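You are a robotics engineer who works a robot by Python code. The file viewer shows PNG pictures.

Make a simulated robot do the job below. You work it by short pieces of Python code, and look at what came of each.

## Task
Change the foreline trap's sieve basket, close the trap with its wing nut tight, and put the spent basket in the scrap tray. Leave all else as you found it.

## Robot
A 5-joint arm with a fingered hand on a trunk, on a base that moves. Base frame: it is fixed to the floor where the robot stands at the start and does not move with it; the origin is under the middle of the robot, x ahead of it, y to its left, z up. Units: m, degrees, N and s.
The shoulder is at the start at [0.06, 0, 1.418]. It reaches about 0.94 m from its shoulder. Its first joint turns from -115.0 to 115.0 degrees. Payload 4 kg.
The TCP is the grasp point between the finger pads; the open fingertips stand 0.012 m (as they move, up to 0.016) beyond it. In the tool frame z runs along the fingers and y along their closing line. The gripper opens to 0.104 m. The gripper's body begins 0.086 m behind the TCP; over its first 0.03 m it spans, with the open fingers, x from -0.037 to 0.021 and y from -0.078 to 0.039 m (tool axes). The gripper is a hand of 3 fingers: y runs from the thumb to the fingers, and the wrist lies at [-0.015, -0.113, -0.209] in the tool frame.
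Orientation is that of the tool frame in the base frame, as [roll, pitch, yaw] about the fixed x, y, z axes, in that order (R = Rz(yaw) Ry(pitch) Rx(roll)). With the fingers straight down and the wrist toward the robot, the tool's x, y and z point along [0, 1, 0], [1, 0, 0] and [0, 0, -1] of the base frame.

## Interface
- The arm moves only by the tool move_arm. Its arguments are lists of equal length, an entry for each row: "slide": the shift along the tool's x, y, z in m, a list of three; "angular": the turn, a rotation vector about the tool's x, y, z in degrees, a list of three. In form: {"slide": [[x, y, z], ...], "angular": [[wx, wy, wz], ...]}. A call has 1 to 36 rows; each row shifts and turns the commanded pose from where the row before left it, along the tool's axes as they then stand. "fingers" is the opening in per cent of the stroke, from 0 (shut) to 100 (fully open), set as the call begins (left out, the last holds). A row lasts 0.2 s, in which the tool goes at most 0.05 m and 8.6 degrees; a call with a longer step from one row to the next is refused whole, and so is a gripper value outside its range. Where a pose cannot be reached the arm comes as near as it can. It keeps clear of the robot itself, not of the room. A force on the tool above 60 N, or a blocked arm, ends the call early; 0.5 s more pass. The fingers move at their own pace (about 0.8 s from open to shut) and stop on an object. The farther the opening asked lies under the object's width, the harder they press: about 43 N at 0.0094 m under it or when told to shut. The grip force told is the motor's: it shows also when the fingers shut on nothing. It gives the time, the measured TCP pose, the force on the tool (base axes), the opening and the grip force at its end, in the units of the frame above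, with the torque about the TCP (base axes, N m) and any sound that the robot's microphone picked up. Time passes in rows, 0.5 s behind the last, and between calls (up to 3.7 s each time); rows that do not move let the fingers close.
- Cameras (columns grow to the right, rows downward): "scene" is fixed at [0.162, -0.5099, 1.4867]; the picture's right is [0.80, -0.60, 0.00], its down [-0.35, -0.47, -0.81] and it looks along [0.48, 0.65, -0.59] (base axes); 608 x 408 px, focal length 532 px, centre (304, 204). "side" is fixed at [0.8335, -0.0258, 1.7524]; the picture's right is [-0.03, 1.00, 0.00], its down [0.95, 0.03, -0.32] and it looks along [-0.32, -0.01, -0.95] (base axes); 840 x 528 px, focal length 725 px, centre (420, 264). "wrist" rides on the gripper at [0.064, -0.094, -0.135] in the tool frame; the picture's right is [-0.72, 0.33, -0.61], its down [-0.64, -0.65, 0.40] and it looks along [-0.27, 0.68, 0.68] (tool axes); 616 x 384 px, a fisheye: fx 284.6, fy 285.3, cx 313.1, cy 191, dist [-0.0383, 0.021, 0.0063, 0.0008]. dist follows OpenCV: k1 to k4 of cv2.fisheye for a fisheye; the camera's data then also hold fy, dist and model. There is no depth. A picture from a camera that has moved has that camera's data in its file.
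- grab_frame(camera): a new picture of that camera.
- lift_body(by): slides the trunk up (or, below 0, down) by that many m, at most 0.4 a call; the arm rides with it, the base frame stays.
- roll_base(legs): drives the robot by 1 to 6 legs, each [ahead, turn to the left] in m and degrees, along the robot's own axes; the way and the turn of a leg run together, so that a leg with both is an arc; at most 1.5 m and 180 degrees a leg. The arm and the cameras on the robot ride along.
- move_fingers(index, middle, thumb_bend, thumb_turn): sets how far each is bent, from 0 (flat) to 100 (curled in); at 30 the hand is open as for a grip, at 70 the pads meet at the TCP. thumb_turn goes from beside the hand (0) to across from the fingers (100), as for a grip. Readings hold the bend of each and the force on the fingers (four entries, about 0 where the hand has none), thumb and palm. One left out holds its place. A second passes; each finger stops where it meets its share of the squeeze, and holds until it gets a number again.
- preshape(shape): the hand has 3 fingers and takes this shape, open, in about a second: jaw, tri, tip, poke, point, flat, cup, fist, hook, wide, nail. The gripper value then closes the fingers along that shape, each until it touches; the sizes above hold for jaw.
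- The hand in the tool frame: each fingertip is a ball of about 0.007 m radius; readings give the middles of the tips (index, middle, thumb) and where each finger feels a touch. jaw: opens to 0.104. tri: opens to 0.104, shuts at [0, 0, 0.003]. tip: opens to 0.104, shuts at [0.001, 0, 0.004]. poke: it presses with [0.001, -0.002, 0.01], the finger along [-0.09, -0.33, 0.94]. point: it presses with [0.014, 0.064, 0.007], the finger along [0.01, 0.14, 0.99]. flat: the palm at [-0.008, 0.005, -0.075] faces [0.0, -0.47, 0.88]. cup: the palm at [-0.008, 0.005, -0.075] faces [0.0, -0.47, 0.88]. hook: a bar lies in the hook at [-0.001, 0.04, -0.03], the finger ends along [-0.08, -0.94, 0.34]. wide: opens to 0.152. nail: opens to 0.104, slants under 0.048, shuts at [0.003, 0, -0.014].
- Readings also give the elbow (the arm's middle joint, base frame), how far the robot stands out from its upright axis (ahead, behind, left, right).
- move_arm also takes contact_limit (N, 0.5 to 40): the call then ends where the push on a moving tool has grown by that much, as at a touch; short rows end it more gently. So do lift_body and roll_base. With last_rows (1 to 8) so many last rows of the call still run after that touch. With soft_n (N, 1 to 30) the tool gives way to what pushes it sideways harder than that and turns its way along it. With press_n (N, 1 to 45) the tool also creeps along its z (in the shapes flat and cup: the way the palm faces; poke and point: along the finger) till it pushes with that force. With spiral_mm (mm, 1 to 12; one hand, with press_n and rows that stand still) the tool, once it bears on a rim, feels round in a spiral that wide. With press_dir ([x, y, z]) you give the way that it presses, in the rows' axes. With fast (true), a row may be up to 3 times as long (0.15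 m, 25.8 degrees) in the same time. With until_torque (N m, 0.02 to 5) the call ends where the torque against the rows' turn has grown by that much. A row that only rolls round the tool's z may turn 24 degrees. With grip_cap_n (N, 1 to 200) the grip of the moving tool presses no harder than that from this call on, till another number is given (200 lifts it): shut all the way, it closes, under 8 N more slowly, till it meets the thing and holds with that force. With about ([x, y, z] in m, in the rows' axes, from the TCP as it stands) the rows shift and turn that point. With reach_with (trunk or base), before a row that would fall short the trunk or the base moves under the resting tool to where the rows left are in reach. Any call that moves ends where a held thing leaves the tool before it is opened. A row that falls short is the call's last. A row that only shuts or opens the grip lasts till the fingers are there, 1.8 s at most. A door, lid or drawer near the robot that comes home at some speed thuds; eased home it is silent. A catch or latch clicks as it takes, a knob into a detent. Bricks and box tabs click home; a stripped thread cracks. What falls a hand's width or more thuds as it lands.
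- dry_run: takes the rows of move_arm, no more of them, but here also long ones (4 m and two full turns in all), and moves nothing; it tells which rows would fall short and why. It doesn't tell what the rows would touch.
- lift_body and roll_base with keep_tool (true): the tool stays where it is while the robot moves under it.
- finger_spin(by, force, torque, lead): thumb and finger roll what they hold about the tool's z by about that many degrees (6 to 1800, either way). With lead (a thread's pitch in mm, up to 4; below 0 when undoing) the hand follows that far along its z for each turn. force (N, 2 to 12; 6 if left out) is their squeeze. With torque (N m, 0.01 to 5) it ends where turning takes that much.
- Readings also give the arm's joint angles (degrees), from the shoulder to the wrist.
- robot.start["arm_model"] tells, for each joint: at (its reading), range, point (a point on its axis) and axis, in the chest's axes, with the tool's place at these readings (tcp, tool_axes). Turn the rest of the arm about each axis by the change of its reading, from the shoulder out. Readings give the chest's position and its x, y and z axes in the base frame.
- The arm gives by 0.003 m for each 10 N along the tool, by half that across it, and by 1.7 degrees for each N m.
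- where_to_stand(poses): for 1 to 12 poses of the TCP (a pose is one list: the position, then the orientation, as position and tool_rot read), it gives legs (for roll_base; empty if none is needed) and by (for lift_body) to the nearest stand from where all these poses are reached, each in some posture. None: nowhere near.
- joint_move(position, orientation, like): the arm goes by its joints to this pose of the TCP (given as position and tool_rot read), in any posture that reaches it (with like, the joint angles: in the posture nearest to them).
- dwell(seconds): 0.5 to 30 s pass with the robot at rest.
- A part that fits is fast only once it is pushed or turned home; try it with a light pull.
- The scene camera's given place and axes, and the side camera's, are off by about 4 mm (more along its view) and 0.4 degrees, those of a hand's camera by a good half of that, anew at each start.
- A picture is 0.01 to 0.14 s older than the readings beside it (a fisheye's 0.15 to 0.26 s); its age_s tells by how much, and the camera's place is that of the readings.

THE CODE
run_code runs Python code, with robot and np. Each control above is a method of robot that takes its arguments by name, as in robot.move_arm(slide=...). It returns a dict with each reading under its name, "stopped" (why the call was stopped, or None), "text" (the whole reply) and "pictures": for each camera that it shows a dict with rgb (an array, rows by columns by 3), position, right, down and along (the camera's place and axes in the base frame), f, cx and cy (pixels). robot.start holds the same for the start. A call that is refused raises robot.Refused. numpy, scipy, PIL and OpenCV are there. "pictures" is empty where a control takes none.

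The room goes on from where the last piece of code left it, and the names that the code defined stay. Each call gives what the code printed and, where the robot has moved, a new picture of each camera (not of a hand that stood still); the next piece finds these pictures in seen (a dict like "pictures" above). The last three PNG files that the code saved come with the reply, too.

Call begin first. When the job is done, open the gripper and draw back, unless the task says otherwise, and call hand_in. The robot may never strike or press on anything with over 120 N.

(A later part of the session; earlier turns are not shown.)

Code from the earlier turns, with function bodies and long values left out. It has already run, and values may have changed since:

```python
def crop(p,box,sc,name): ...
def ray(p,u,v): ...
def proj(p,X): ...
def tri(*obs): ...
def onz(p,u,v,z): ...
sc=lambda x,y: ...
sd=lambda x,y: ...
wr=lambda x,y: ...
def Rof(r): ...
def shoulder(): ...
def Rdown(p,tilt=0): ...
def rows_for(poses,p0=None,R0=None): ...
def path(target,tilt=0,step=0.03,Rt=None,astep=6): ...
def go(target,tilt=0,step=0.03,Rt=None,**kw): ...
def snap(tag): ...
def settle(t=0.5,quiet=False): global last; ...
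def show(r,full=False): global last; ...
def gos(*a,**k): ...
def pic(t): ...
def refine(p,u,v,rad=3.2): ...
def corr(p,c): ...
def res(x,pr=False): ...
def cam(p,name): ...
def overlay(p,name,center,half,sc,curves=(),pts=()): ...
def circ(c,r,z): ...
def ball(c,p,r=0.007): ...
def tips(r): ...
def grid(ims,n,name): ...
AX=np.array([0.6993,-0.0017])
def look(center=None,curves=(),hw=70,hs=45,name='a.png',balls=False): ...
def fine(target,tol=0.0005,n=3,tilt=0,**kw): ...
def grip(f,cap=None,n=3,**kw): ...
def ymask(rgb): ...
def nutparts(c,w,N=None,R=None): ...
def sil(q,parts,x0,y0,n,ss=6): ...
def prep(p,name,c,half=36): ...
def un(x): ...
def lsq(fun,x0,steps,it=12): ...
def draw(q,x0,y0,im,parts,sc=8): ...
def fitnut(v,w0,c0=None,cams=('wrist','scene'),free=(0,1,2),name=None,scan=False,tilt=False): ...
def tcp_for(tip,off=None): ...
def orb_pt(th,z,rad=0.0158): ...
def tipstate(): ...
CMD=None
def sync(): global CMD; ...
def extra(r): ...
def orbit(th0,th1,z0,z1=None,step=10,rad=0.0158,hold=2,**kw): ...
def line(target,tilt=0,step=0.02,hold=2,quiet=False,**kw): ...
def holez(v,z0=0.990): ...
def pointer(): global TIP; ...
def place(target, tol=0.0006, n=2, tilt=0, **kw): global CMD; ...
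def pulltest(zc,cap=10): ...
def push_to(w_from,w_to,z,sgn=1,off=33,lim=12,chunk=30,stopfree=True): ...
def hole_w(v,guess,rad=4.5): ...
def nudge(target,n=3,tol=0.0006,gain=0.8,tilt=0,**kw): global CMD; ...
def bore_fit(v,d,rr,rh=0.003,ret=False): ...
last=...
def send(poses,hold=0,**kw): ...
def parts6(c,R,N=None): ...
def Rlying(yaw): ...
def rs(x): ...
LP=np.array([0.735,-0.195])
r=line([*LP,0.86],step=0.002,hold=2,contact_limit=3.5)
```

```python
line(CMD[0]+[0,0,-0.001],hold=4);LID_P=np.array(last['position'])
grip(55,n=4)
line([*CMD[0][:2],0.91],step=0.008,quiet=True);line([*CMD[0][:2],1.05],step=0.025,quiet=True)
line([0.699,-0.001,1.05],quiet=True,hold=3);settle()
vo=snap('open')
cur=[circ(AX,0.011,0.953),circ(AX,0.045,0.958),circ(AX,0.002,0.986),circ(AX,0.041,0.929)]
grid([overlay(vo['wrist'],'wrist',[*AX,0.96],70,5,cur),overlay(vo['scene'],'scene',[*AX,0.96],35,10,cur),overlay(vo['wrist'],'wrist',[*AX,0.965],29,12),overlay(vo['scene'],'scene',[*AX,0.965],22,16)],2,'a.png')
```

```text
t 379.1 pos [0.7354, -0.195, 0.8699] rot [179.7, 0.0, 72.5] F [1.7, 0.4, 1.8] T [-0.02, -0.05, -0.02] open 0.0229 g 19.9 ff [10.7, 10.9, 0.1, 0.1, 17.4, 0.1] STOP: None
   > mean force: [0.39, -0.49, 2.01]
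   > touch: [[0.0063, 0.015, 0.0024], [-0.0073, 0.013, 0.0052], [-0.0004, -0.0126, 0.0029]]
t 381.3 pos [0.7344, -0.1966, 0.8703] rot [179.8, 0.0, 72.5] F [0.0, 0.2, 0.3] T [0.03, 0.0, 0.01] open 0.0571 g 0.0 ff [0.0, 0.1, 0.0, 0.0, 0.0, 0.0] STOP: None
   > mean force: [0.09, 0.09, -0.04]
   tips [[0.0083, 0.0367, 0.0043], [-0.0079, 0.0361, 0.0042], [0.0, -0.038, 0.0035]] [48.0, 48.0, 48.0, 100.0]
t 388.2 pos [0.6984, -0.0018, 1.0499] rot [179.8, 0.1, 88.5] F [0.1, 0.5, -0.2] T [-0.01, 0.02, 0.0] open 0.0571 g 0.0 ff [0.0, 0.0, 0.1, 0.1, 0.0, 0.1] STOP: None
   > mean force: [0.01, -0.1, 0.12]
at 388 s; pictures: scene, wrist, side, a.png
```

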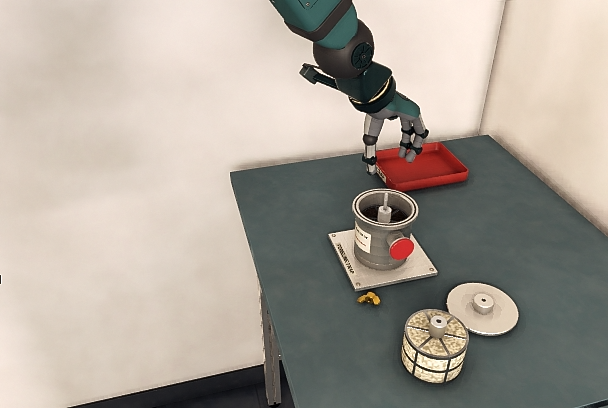

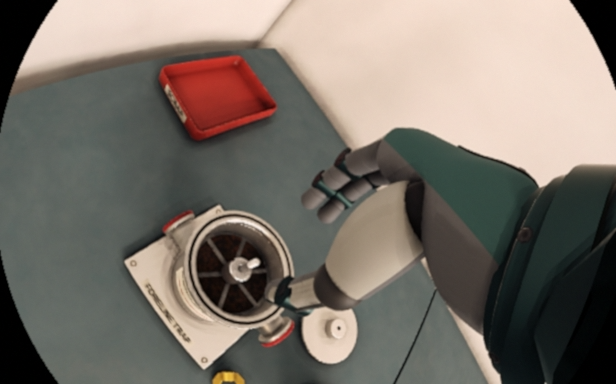

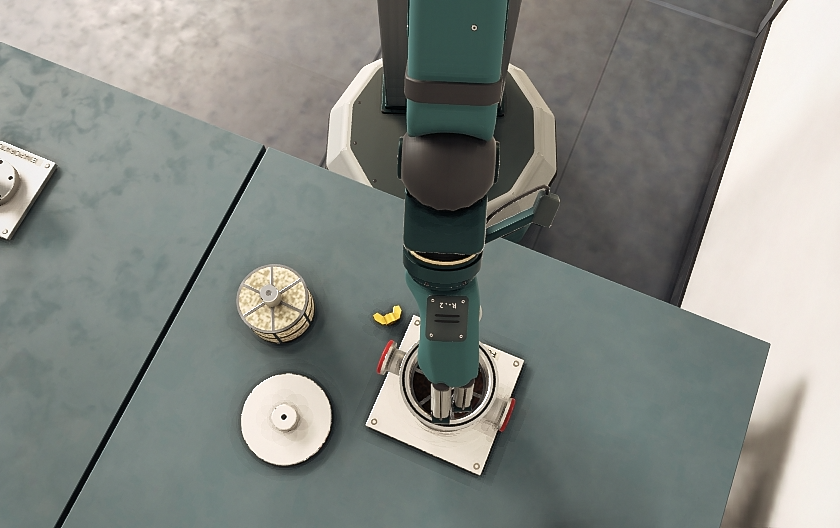

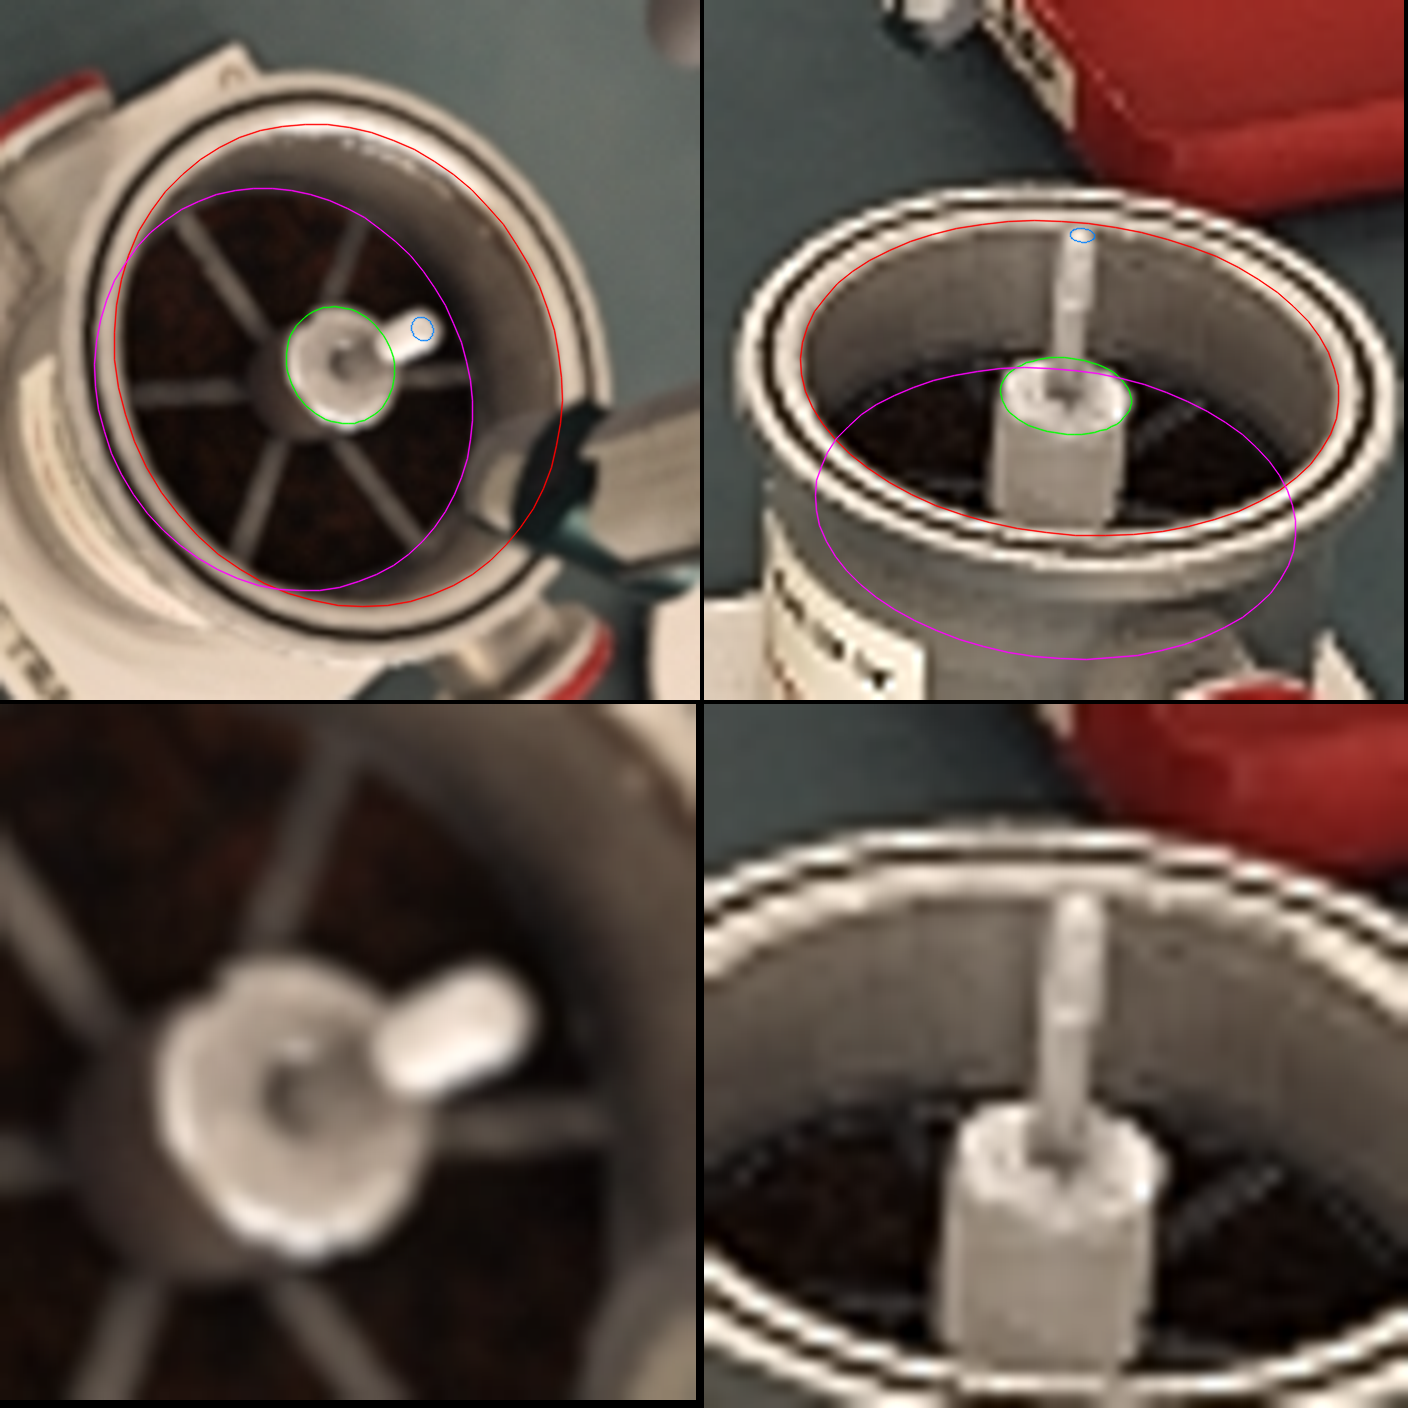

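```python
BT=np.array([0.6985,-0.001])
line([*BT,1.01],fingers=28,hold=4,quiet=True);nudge([*BT,1.01])
line(CMD[0]+[0,0,-0.04],step=0.005,hold=2,contact_limit=3);nudge([*BT,0.97])
r=line(CMD[0]+[0,0,-0.0215],step=0.003,hold=3,contact_limit=3);print(last['fingertips'])
v=look([*AX,0.955],[circ(AX,0.011,0.953)],hw=70,hs=35,balls=True)
```

```text
nudged [0.6987, -0.0013, 1.0097] cmd-meas [ 1.88  0.86 -0.74]
t 395.2 pos [0.7008, 0.0006, 0.9678] rot [179.8, 0.0, 88.5] F [0.6, 0.2, 0.6] T [0.01, -0.01, 0.02] open 0.0278 g 0.0 ff [0.0, 0.0, 0.0, 0.0, 0.0, 0.1] STOP: None
   > mean force: [0.11, 0.27, -0.04]
nudged [0.6982, -0.0001, 0.9715] cmd-meas [ 1.42 -0.58 -1.02]
t 400.3 pos [0.6989, -0.0013, 0.9492] rot [179.8, 0.0, 88.5] F [0.5, 0.4, 1.1] T [-0.02, 0.0, 0.02] open 0.0278 g 0.0 ff [0.0, 0.0, 0.0, 0.0, 0.1, 0.0] STOP: None
   > mean force: [0.03, 0.55, -0.17]
[[0.0082, 0.0207, 0.0029], [-0.0093, 0.0214, 0.0045], [0.0003, -0.0226, 0.0033]]
at 400 s; pictures: scene, wrist, side, a.png
```

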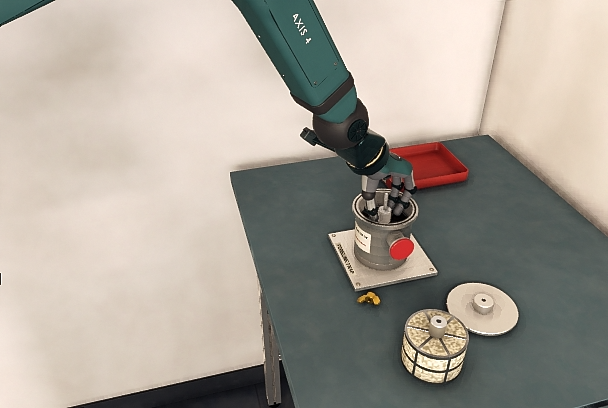

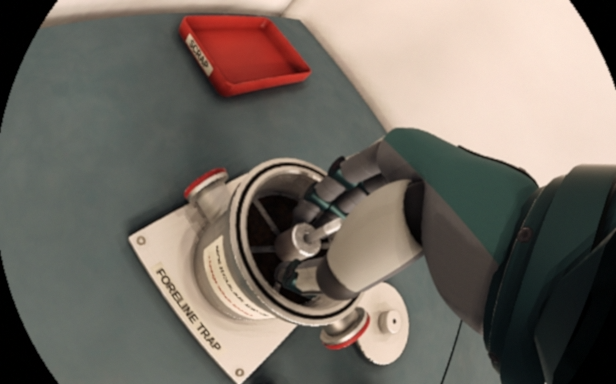

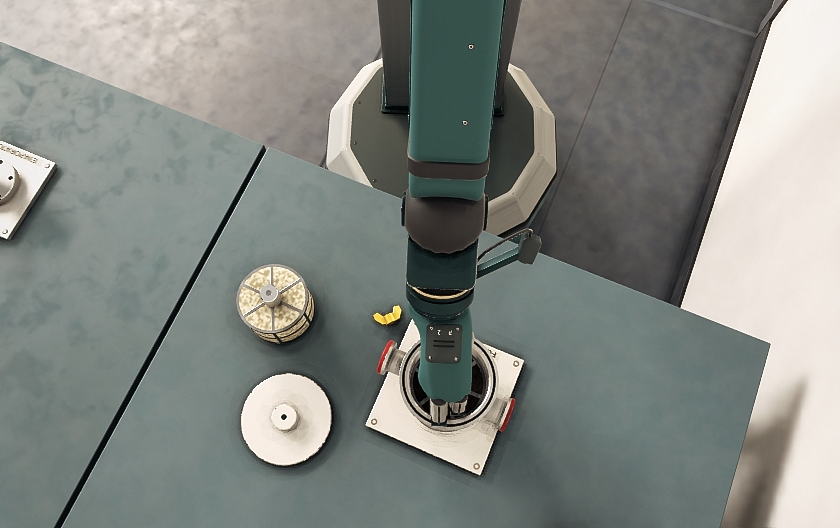

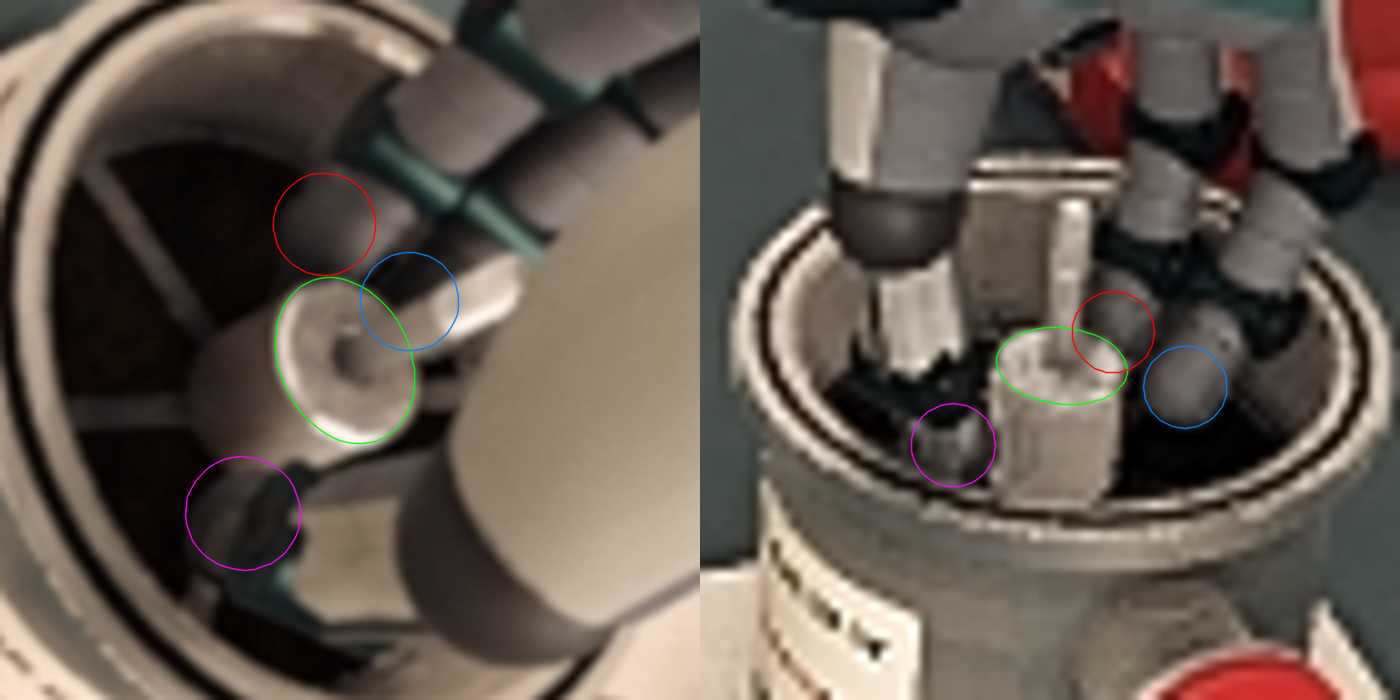

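```python
line(CMD[0]+[0,0,-0.002],hold=3,contact_limit=3)
grip(0,cap=18,n=10);print(extra(last))
SP_ON=dict(pos=np.array(last['position']),tips=np.array(last['fingertips']));vS0=snap('spent_in')
r=line(CMD[0]+[0,0,0.01],step=0.001,hold=3,contact_limit=10);print(last['fingertips'])
log=[]
for k in range(4):
    if r['stopped']: break
    r=line(CMD[0]+[0,0,0.02],step=0.002,hold=3,contact_limit=8);print(last['fingertips']);log.append((last['position'],last.get('mean force')))
v=look([*AX,0.99],hw=116,hs=58)
```

```text
t 401.4 pos [0.699, -0.0007, 0.9484] rot [179.8, 0.0, 88.5] F [0.2, 0.5, 0.0] T [0.01, -0.01, -0.01] open 0.0276 g 0.0 ff [0.1, 0.6, 0.0, 0.1, 0.0, 0.0] STOP: None
   > mean force: [-1.04, 0.21, 0.41]
   > touch: [-, [-0.0097, 0.0455, -0.0071], -]
t 404.4 pos [0.6978, -0.0009, 0.9468] rot [179.8, 0.0, 88.5] F [0.0, 0.9, -0.6] T [-0.01, -0.03, 0.05] open 0.0133 g 18.1 ff [8.9, 7.8, 0.0, 0.0, 15.6, 0.1] STOP: None
   > mean force: [0.25, -0.14, -0.05]
   > touch: [[0.0065, 0.0102, 0.0039], [-0.0069, 0.0086, 0.0043], [0.0004, -0.0098, 0.0031]]
   tips [[0.0087, 0.0144, 0.0042], [-0.0084, 0.0128, 0.004], [-0.0003, -0.0149, 0.0027]] [64.0, 66.0, 64.0, 100.0]
['touch: [[0.0065, 0.0102, 0.0039], [-0.0069, 0.0086, 0.0043], [0.0004, -0.0098, 0.0031]]']
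t 407.6 pos [0.699, 0.0, 0.9577] rot [179.8, 0.0, 88.5] F [0.0, 0.1, -3.6] T [-0.01, 0.01, -0.04] open 0.0132 g 17.7 ff [8.5, 7.8, 0.0, 0.1, 15.5, 0.0] STOP: None
   > mean force: [-0.26, 0.06, -3.52]
   > touch: [[0.0063, 0.0102, 0.004], [-0.0071, 0.0092, 0.0036], [0.0001, -0.0109, 0.0028]]
[[0.0087, 0.0144, 0.0042], [-0.0084, 0.0128, 0.004], [-0.0003, -0.0149, 0.0027]]
t 410.6 pos [0.6976, 0.0007, 0.9779] rot [179.8, 0.0, 88.5] F [-0.1, -0.8, -3.6] T [-0.02, 0.0, 0.01] open 0.0127 g 18.5 ff [9.9, 7.7, 0.1, 0.1, 15.5, 0.0] STOP: None
   > mean force: [0.25, -0.2, -3.52]
   > touch: [[0.0063, 0.0105, 0.004], [-0.0062, 0.0089, 0.0037], [0.0004, -0.0101, 0.0027]]
[[0.0083, 0.0128, 0.0046], [-0.0084, 0.0128, 0.004], [-0.0003, -0.0149, 0.0027]]
t 413.6 pos [0.6984, -0.0007, 0.996] rot [179.8, 0.0, 88.5] F [0.5, -0.3, -2.9] T [0.01, -0.05, 0.04] open 0.0128 g 18.0 ff [11.1, 7.9, 0.1, 0.0, 16.4, 0.1] STOP: None
   > mean force: [0.33, 0.05, -3.22]
   > touch: [[0.0071, 0.011, 0.004], [-0.0059, 0.0093, 0.0035], [0.0, -0.009, 0.003]]
[[0.0083, 0.0139, 0.0041], [-0.0084, 0.0128, 0.004], [0.0014, -0.0136, 0.0035]]
t 416.6 pos [0.699, -0.0005, 1.0166] rot [179.8, 0.0, 88.5] F [1.3, -0.7, -4.4] T [-0.04, 0.02, 0.0] open 0.0128 g 18.0 ff [10.4, 8.5, 0.0, 0.0, 15.7, 0.1] STOP: None
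   > mean force: [0.41, 0.0, -3.74]
   > touch: [[0.0054, 0.0109, 0.0038], [-0.006, 0.0094, 0.004], [-0.0006, -0.0097, 0.0034]]
[[0.0079, 0.0146, 0.0043], [-0.0084, 0.0128, 0.004], [-0.0005, -0.0152, 0.0031]]
t 419.6 pos [0.6983, -0.0006, 1.036] rot [179.8, 0.0, 88.5] F [-0.5, -0.3, -4.0] T [0.05, 0.0, 0.01] open 0.0128 g 17.9 ff [10.5, 8.3, 0.0, 0.1, 15.8, 0.0] STOP: None
   > mean force: [0.05, -0.05, -3.69]
   > touch: [[0.0058, 0.0099, 0.0047], [-0.0066, 0.0097, 0.0042], [0.0009, -0.0101, 0.0029]]
[[0.0079, 0.0146, 0.0043], [-0.0084, 0.0128, 0.004], [-0.0005, -0.0152, 0.0031]]
at 420 s; pictures: scene, wrist, side, a.png
```

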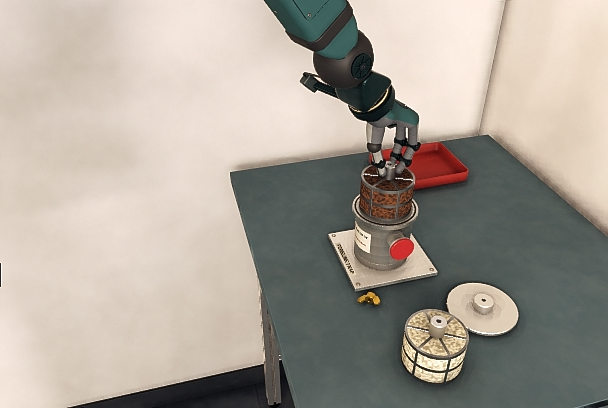

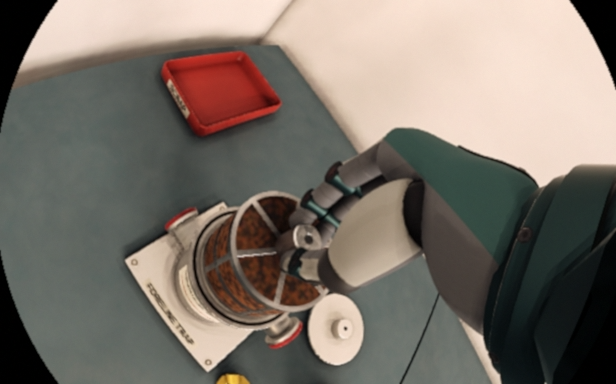

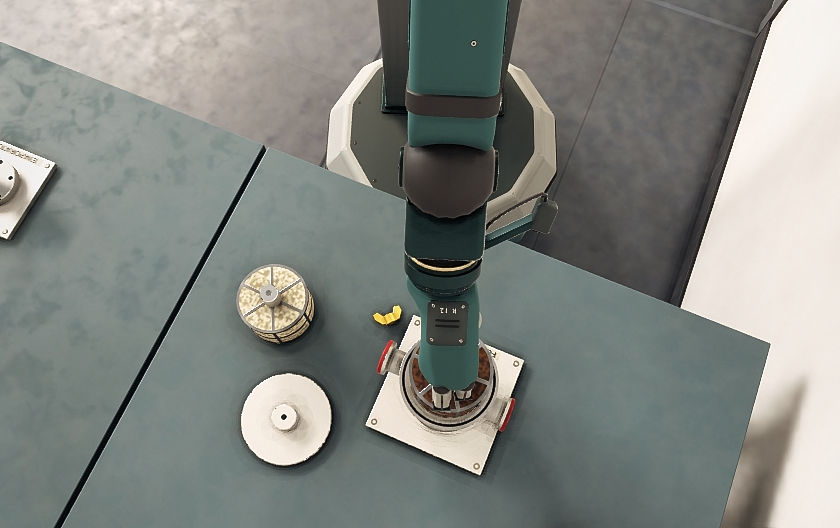

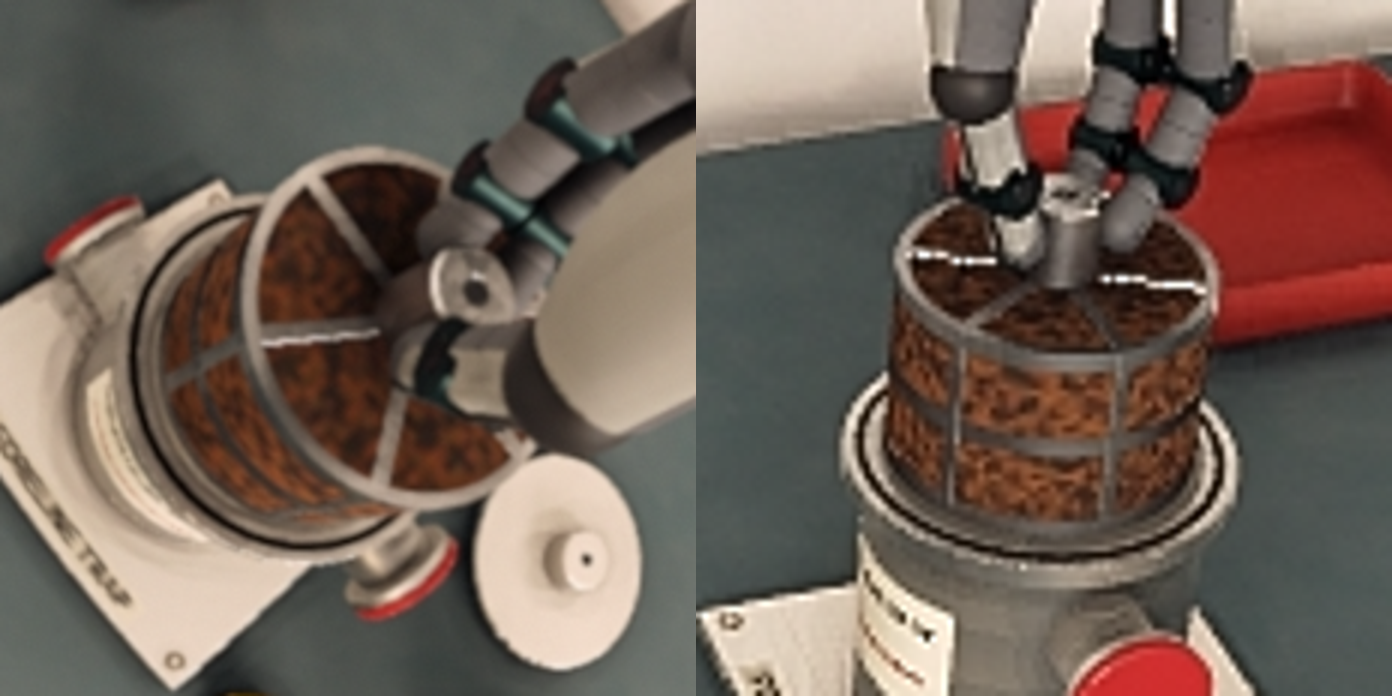

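```python
r=line(CMD[0]+[0,0,0.02],step=0.002,hold=3,contact_limit=8);settle(quiet=True);vS1=snap('spent_ref')
r=line(CMD[0]+[0,0,0.04],step=0.003,hold=3,contact_limit=8);print(last['fingertips'])
vS2=look([*AX,1.03],hw=116,hs=58)
```

```text
t 422.6 pos [0.6985, -0.0001, 1.0553] rot [179.8, 0.0, 88.5] F [0.6, 0.3, -4.3] T [-0.02, 0.01, 0.0] open 0.0127 g 17.7 ff [9.8, 8.8, 0.0, 0.0, 16.0, 0.0] STOP: None
   > mean force: [0.3, 0.19, -3.19]
   > touch: [[0.0066, 0.01, 0.0046], [-0.0066, 0.0089, 0.0044], [-0.0012, -0.01, 0.0035]]
t 426.7 pos [0.6998, -0.003, 1.0979] rot [179.9, 0.1, 88.5] F [0.3, 0.0, -4.2] T [0.0, -0.01, 0.0] open 0.013 g 17.7 ff [11.0, 8.7, 0.0, 0.0, 17.0, 0.0] STOP: None
   > mean force: [0.05, 0.04, -3.47]
   > touch: [[0.0075, 0.0099, 0.0039], [-0.0067, 0.0086, 0.0036], [0.0006, -0.0102, 0.0034]]
[[0.0092, 0.0149, 0.0043], [-0.0084, 0.0128, 0.004], [-0.0002, -0.0145, 0.003]]
at 427 s; pictures: scene, wrist, side, a.png
```

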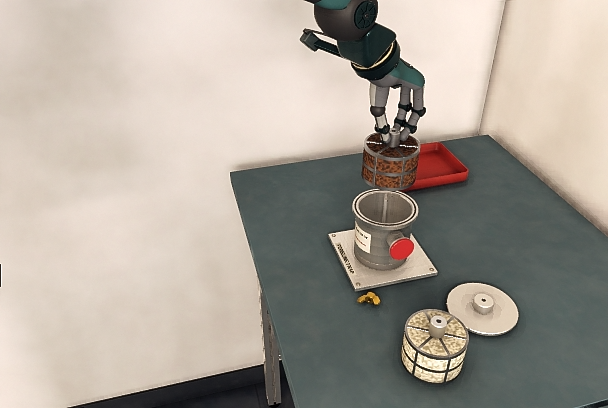

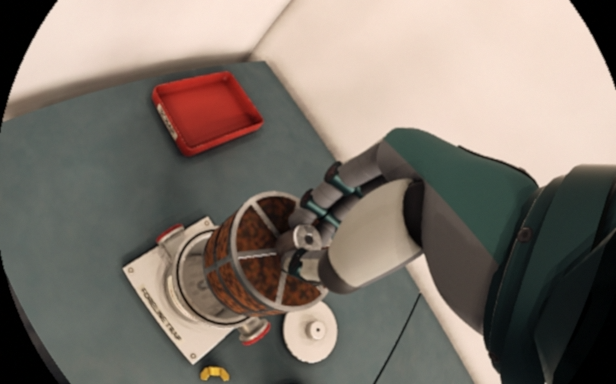

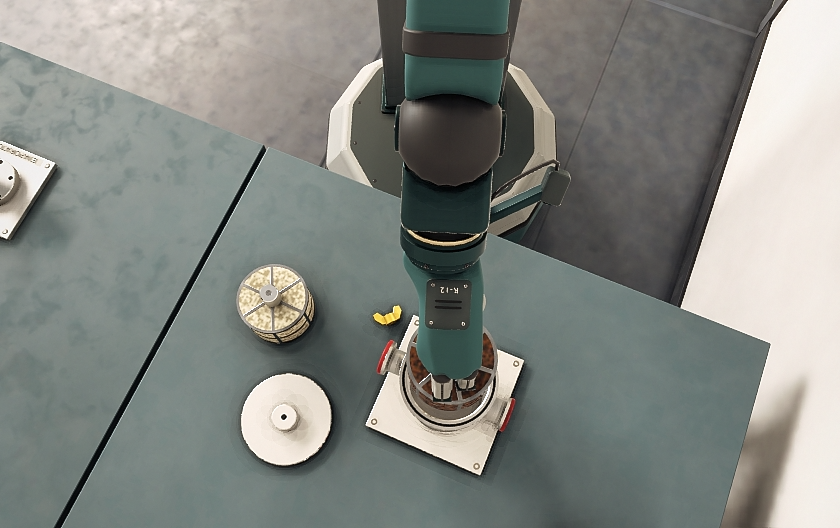

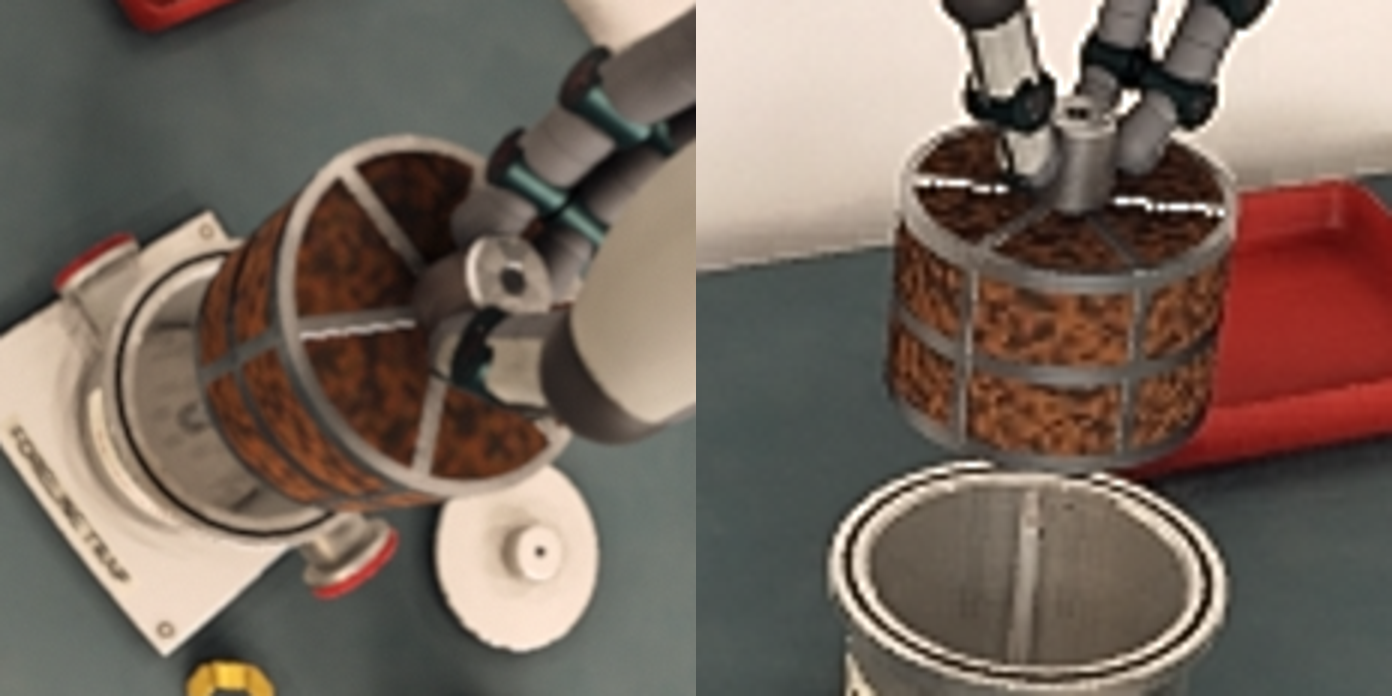

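```python
SPP=np.array([0.715,0.215])
r=line([*SPP,1.095],step=0.012,hold=2);print(last['fingertips'])
r=line([*SPP,0.95],step=0.012,hold=2,contact_limit=6);print(last['fingertips'])
if not r['stopped']: r=line([*SPP,0.918],step=0.002,hold=2,contact_limit=4.5);print(last['fingertips'])
v=look(np.array(last['position'])-[0,0,0.03],hw=116,hs=58)
```

```text
t 431.1 pos [0.7127, 0.2154, 1.0962] rot [179.9, -0.1, 106.8] F [-0.5, 0.6, -4.2] T [-0.03, 0.02, 0.0] open 0.0128 g 17.6 ff [10.8, 7.5, 0.0, 0.0, 15.9, 0.0] STOP: None
   > mean force: [-0.1, 0.42, -3.58]
   > touch: [[0.0068, 0.0105, 0.0043], [-0.0056, 0.0088, 0.004], [-0.0002, -0.01, 0.0032]]
[[0.0092, 0.0149, 0.0043], [-0.0084, 0.0128, 0.004], [0.0011, -0.0147, 0.0025]]
t 437.8 pos [0.7118, 0.2146, 0.9497] rot [180.0, -0.1, 106.8] F [-0.2, -0.8, -3.6] T [-0.01, 0.0, -0.01] open 0.0128 g 18.1 ff [10.2, 8.1, 0.1, 0.1, 16.0, 0.0] STOP: None
   > mean force: [-0.47, 0.13, -3.95]
   > touch: [[0.0068, 0.0103, 0.0038], [-0.0065, 0.009, 0.0038], [-0.0005, -0.0096, 0.0025]]
[[0.0092, 0.0149, 0.0043], [-0.0084, 0.0128, 0.004], [-0.0004, -0.0151, 0.0032]]
   !! ["stopped in row 14: the force on the tool changed by as much as was asked; the commanded pose now lies on the row's line, as far along as the tool got"]
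t 441.0 pos [0.7138, 0.2144, 0.9282] rot [179.9, -0.1, 106.8] F [0.4, 0.4, -0.8] T [-0.01, -0.02, 0.0] open 0.0128 g 18.1 ff [10.6, 8.3, 0.0, 0.0, 16.3, 0.1] STOP: stopped in row 14: the force on the tool changed by as much as was asked; the commanded pose now lies on the row's line, as far along as the tool got
   > touch: [[0.0066, 0.0104, 0.0044], [-0.0052, 0.009, 0.0036], [0.0002, -0.01, 0.0029]]
   > stopped in row 14: the force on the tool changed by as much as was asked; the commanded pose now lies on the row's line, as far along as the tool got
[[0.0092, 0.0149, 0.0043], [-0.0084, 0.0128, 0.004], [-0.0004, -0.0151, 0.0032]]
at 441 s; pictures: scene, wrist, side, a.png
```

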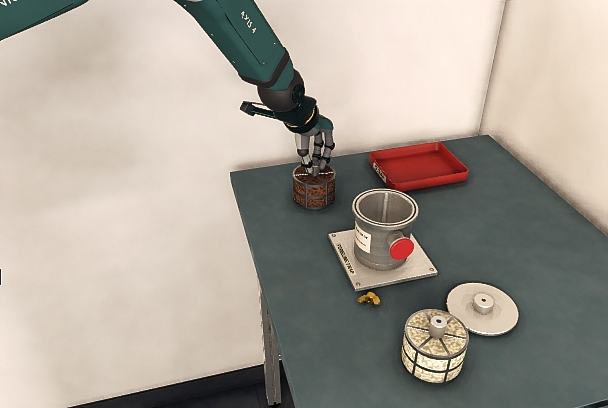

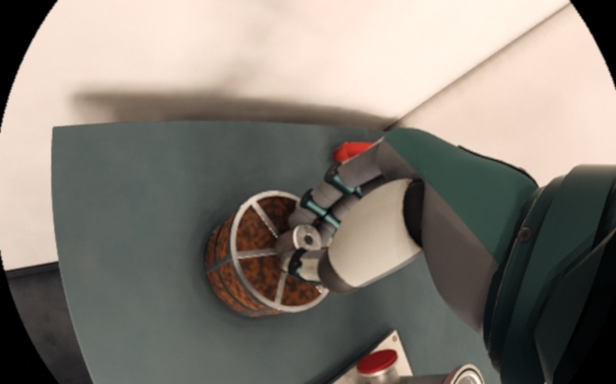

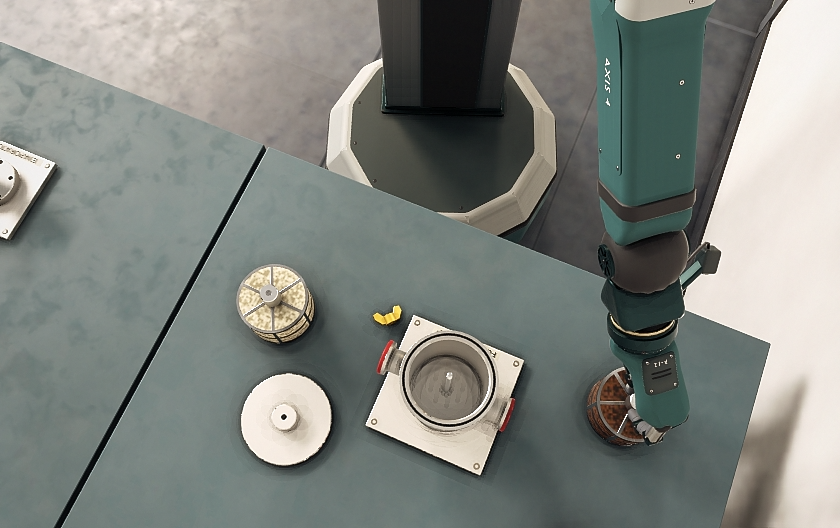

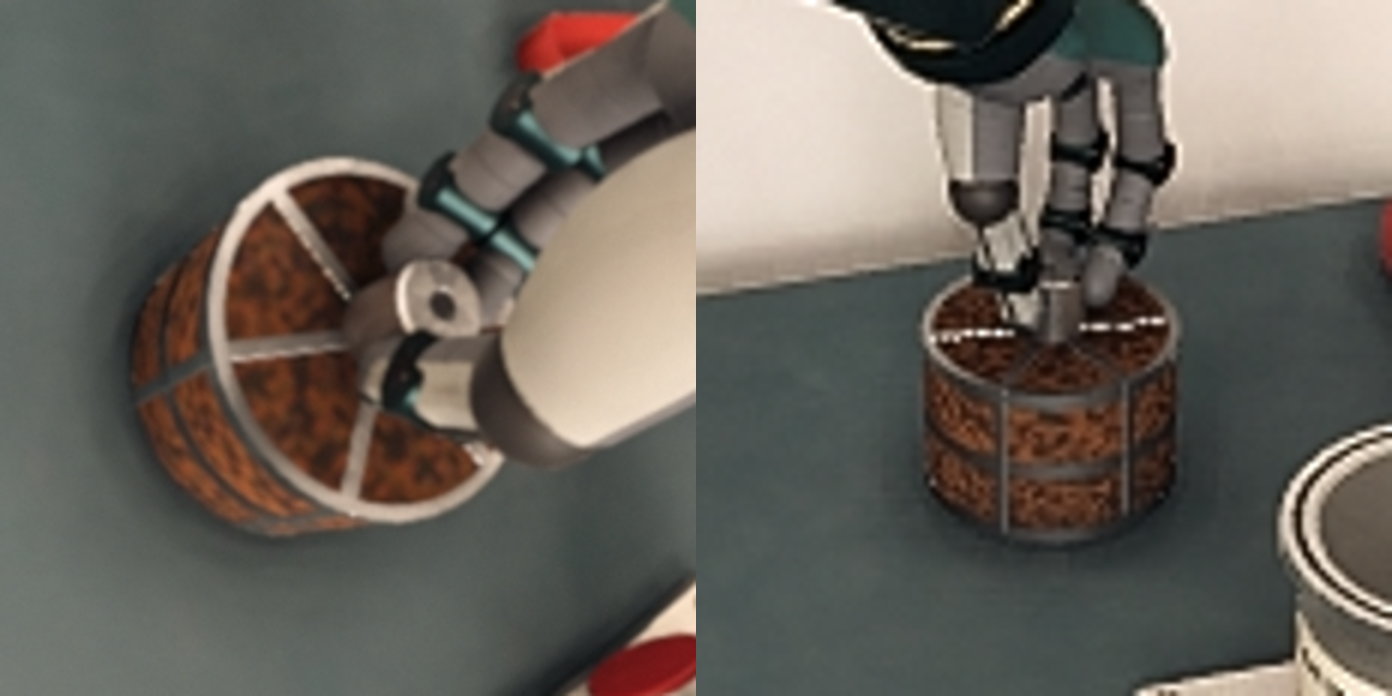

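```python
SP_P=np.array(last['position'])
vS3=snap('spent_down');print('spent hole',hole_w(vS3,[*SP_P[:2],0.934],rad=5))
grip(36,n=4)
line([*CMD[0][:2],0.96],step=0.008,quiet=True);line([*CMD[0][:2],1.06],step=0.025,quiet=True)
FB=np.array([0.5985,-0.2142])
line([*FB,1.06],quiet=True,step=0.03)
line([*FB,0.95],quiet=True,hold=3);nudge([*FB,0.95]);v=snap('f');print(hole_w(v,[0.5991,-0.2148,0.9339],rad=5))
line(CMD[0]+[0,0,-0.022],step=0.004,hold=3,contact_limit=3);v=snap('f');print(hole_w(v,[0.5991,-0.2148,0.9339],rad=5))
v=look(np.array(last['position']),hw=70,hs=43)
```

```text
spent hole (array([0.7156, 0.2146, 0.934 ]), array([-0.0003,  0.0018, -0.0058]))
t 442.7 pos [0.7139, 0.2146, 0.9281] rot [179.9, -0.1, 106.8] F [-0.3, 0.4, -1.1] T [-0.02, 0.01, 0.04] open 0.0373 g 0.1 ff [0.0, 0.1, 0.0, 0.1, 0.0, 0.1] STOP: None
   > mean force: [-0.31, 0.19, -0.09]
   tips [[0.0085, 0.0257, 0.0042], [-0.0093, 0.026, 0.004], [0.0, -0.0267, 0.0034]] [55.0, 55.0, 56.0, 100.0]
nudged [0.5991, -0.2133, 0.9517] cmd-meas [-2.52  0.22 -0.26]
(array([ 0.599 , -0.2155,  0.9339]), array([-0.002 ,  0.0008,  0.0178]))
t 455.9 pos [0.5999, -0.2132, 0.9294] rot [180.0, 0.2, 66.9] F [-0.6, 0.1, -0.2] T [-0.01, 0.01, 0.0] open 0.0373 g 0.1 ff [0.0, 0.0, 0.0, 0.1, 0.0, 0.0] STOP: None
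   > mean force: [0.07, 0.4, 0.06]
(array([ 0.5996, -0.2158,  0.9339]), array([-0.0026,  0.0008, -0.0045]))
at 456 s; pictures: scene, wrist, side, a.png
```

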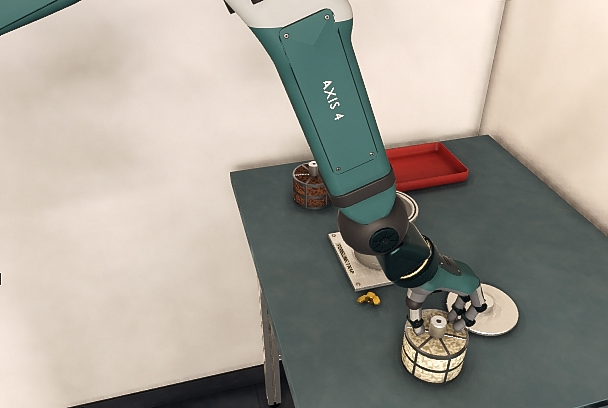

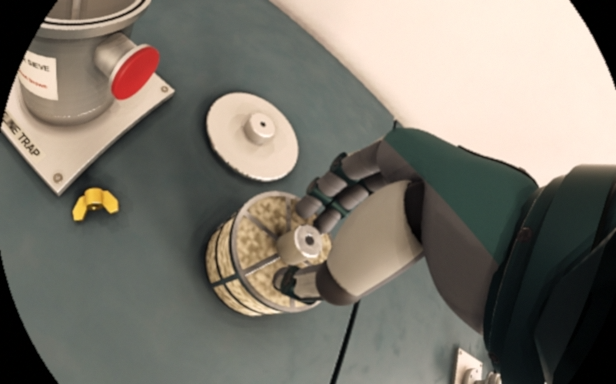

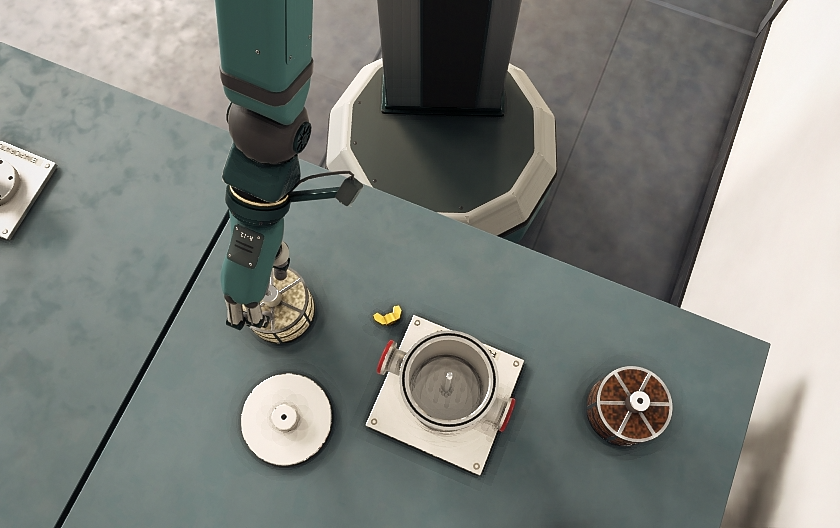

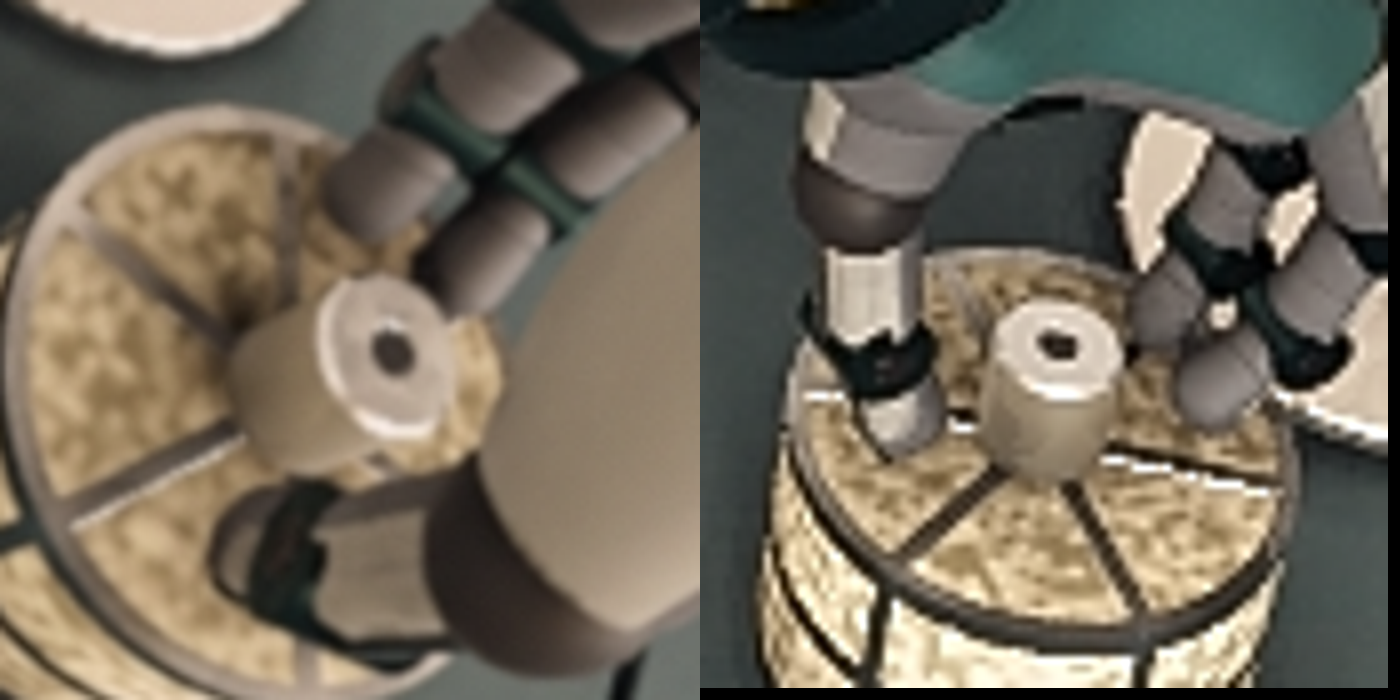

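```python
def servo(guess,want,n=4,tol=0.0007,rad=5,gain=0.8):
    for i in range(n):
        v=snap('s');X,Xt=hole_w(v,guess,rad=rad);e=Xt-want;print('  off',(e*1000).round(1),last['position'])
        if np.abs(e).max()<tol or i==n-1: break
        line(CMD[0]+gain*(Rof(last)@e),quiet=True,hold=4)
    return X,Xt
servo([0.5991,-0.2148,0.9339],np.array([-0.0003,0.0012,-0.0058]))
grip(0,cap=18,n=10);print(extra(last))
r=line(CMD[0]+[0,0,0.012],step=0.002,hold=3);settle(2);print(last['fingertips'])
vF0=look(np.array(last['position'])-[0,0,0.03],hw=116,hs=58)
print(hole_w(vF0,np.array(last['position'])+[0,0,0.0058],rad=5))
```

```text
off [-2.3 -0.4  1.3] [0.5999, -0.2132, 0.9294]
  off [ 1.1  1.1 -0.8] [0.5968, -0.2146, 0.9273]
  off [ 0.3  1.3 -0.6] [0.598, -0.214, 0.9275]
  off [ 1.2 -0.9  0.4] [0.599, -0.2155, 0.9285]
t 462.6 pos [0.5989, -0.2158, 0.9283] rot [-180.0, 0.0, 67.0] F [0.2, -1.7, -0.4] T [0.0, 0.0, -0.04] open 0.014 g 12.9 ff [7.2, 6.7, 0.1, 0.0, 11.0, 0.0] STOP: None
   > mean force: [0.01, -0.59, 0.04]
   > touch: [[0.0065, 0.011, 0.0041], [-0.0048, 0.0075, 0.0064], [0.0012, -0.0115, 0.0028]]
   tips [[0.0081, 0.014, 0.0041], [-0.0078, 0.0114, 0.0035], [-0.0002, -0.0154, 0.0037]] [64.0, 68.0, 64.0, 100.0]
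['touch: [[0.0065, 0.011, 0.0041], [-0.0048, 0.0075, 0.0064], [0.0012, -0.0115, 0.0028]]']
t 464.8 pos [0.5993, -0.2144, 0.9397] rot [-180.0, 0.0, 67.0] F [-0.1, -0.2, -2.9] T [0.01, 0.02, 0.01] open 0.0134 g 18.0 ff [10.1, 6.3, 0.0, 0.1, 14.5, 0.0] STOP: None
   > mean force: [-0.09, -0.02, -3.43]
   > touch: [[0.0078, 0.01, 0.0035], [-0.0057, 0.0071, 0.0045], [0.0, -0.0097, 0.0021]]
t 466.8 pos [0.5993, -0.2145, 0.9397] rot [-180.0, 0.0, 67.0] F [-0.3, 0.7, -2.8] T [0.03, 0.0, -0.03] open 0.0132 g 18.0 ff [10.5, 7.0, 0.0, 0.1, 15.2, 0.1] STOP: None
   > mean force: [0.02, -0.08, -3.11]
   > touch: [[0.0077, 0.0101, 0.0043], [-0.0046, 0.0074, 0.0046], [0.0013, -0.0098, 0.0026]]
[[0.0081, 0.014, 0.0041], [-0.0095, 0.0103, 0.0045], [-0.0006, -0.0149, 0.0017]]
(array([ 0.6018, -0.2135,  0.9455]), array([ 0.0019,  0.0019, -0.0058]))
at 467 s; pictures: scene, wrist, side, a.png
```

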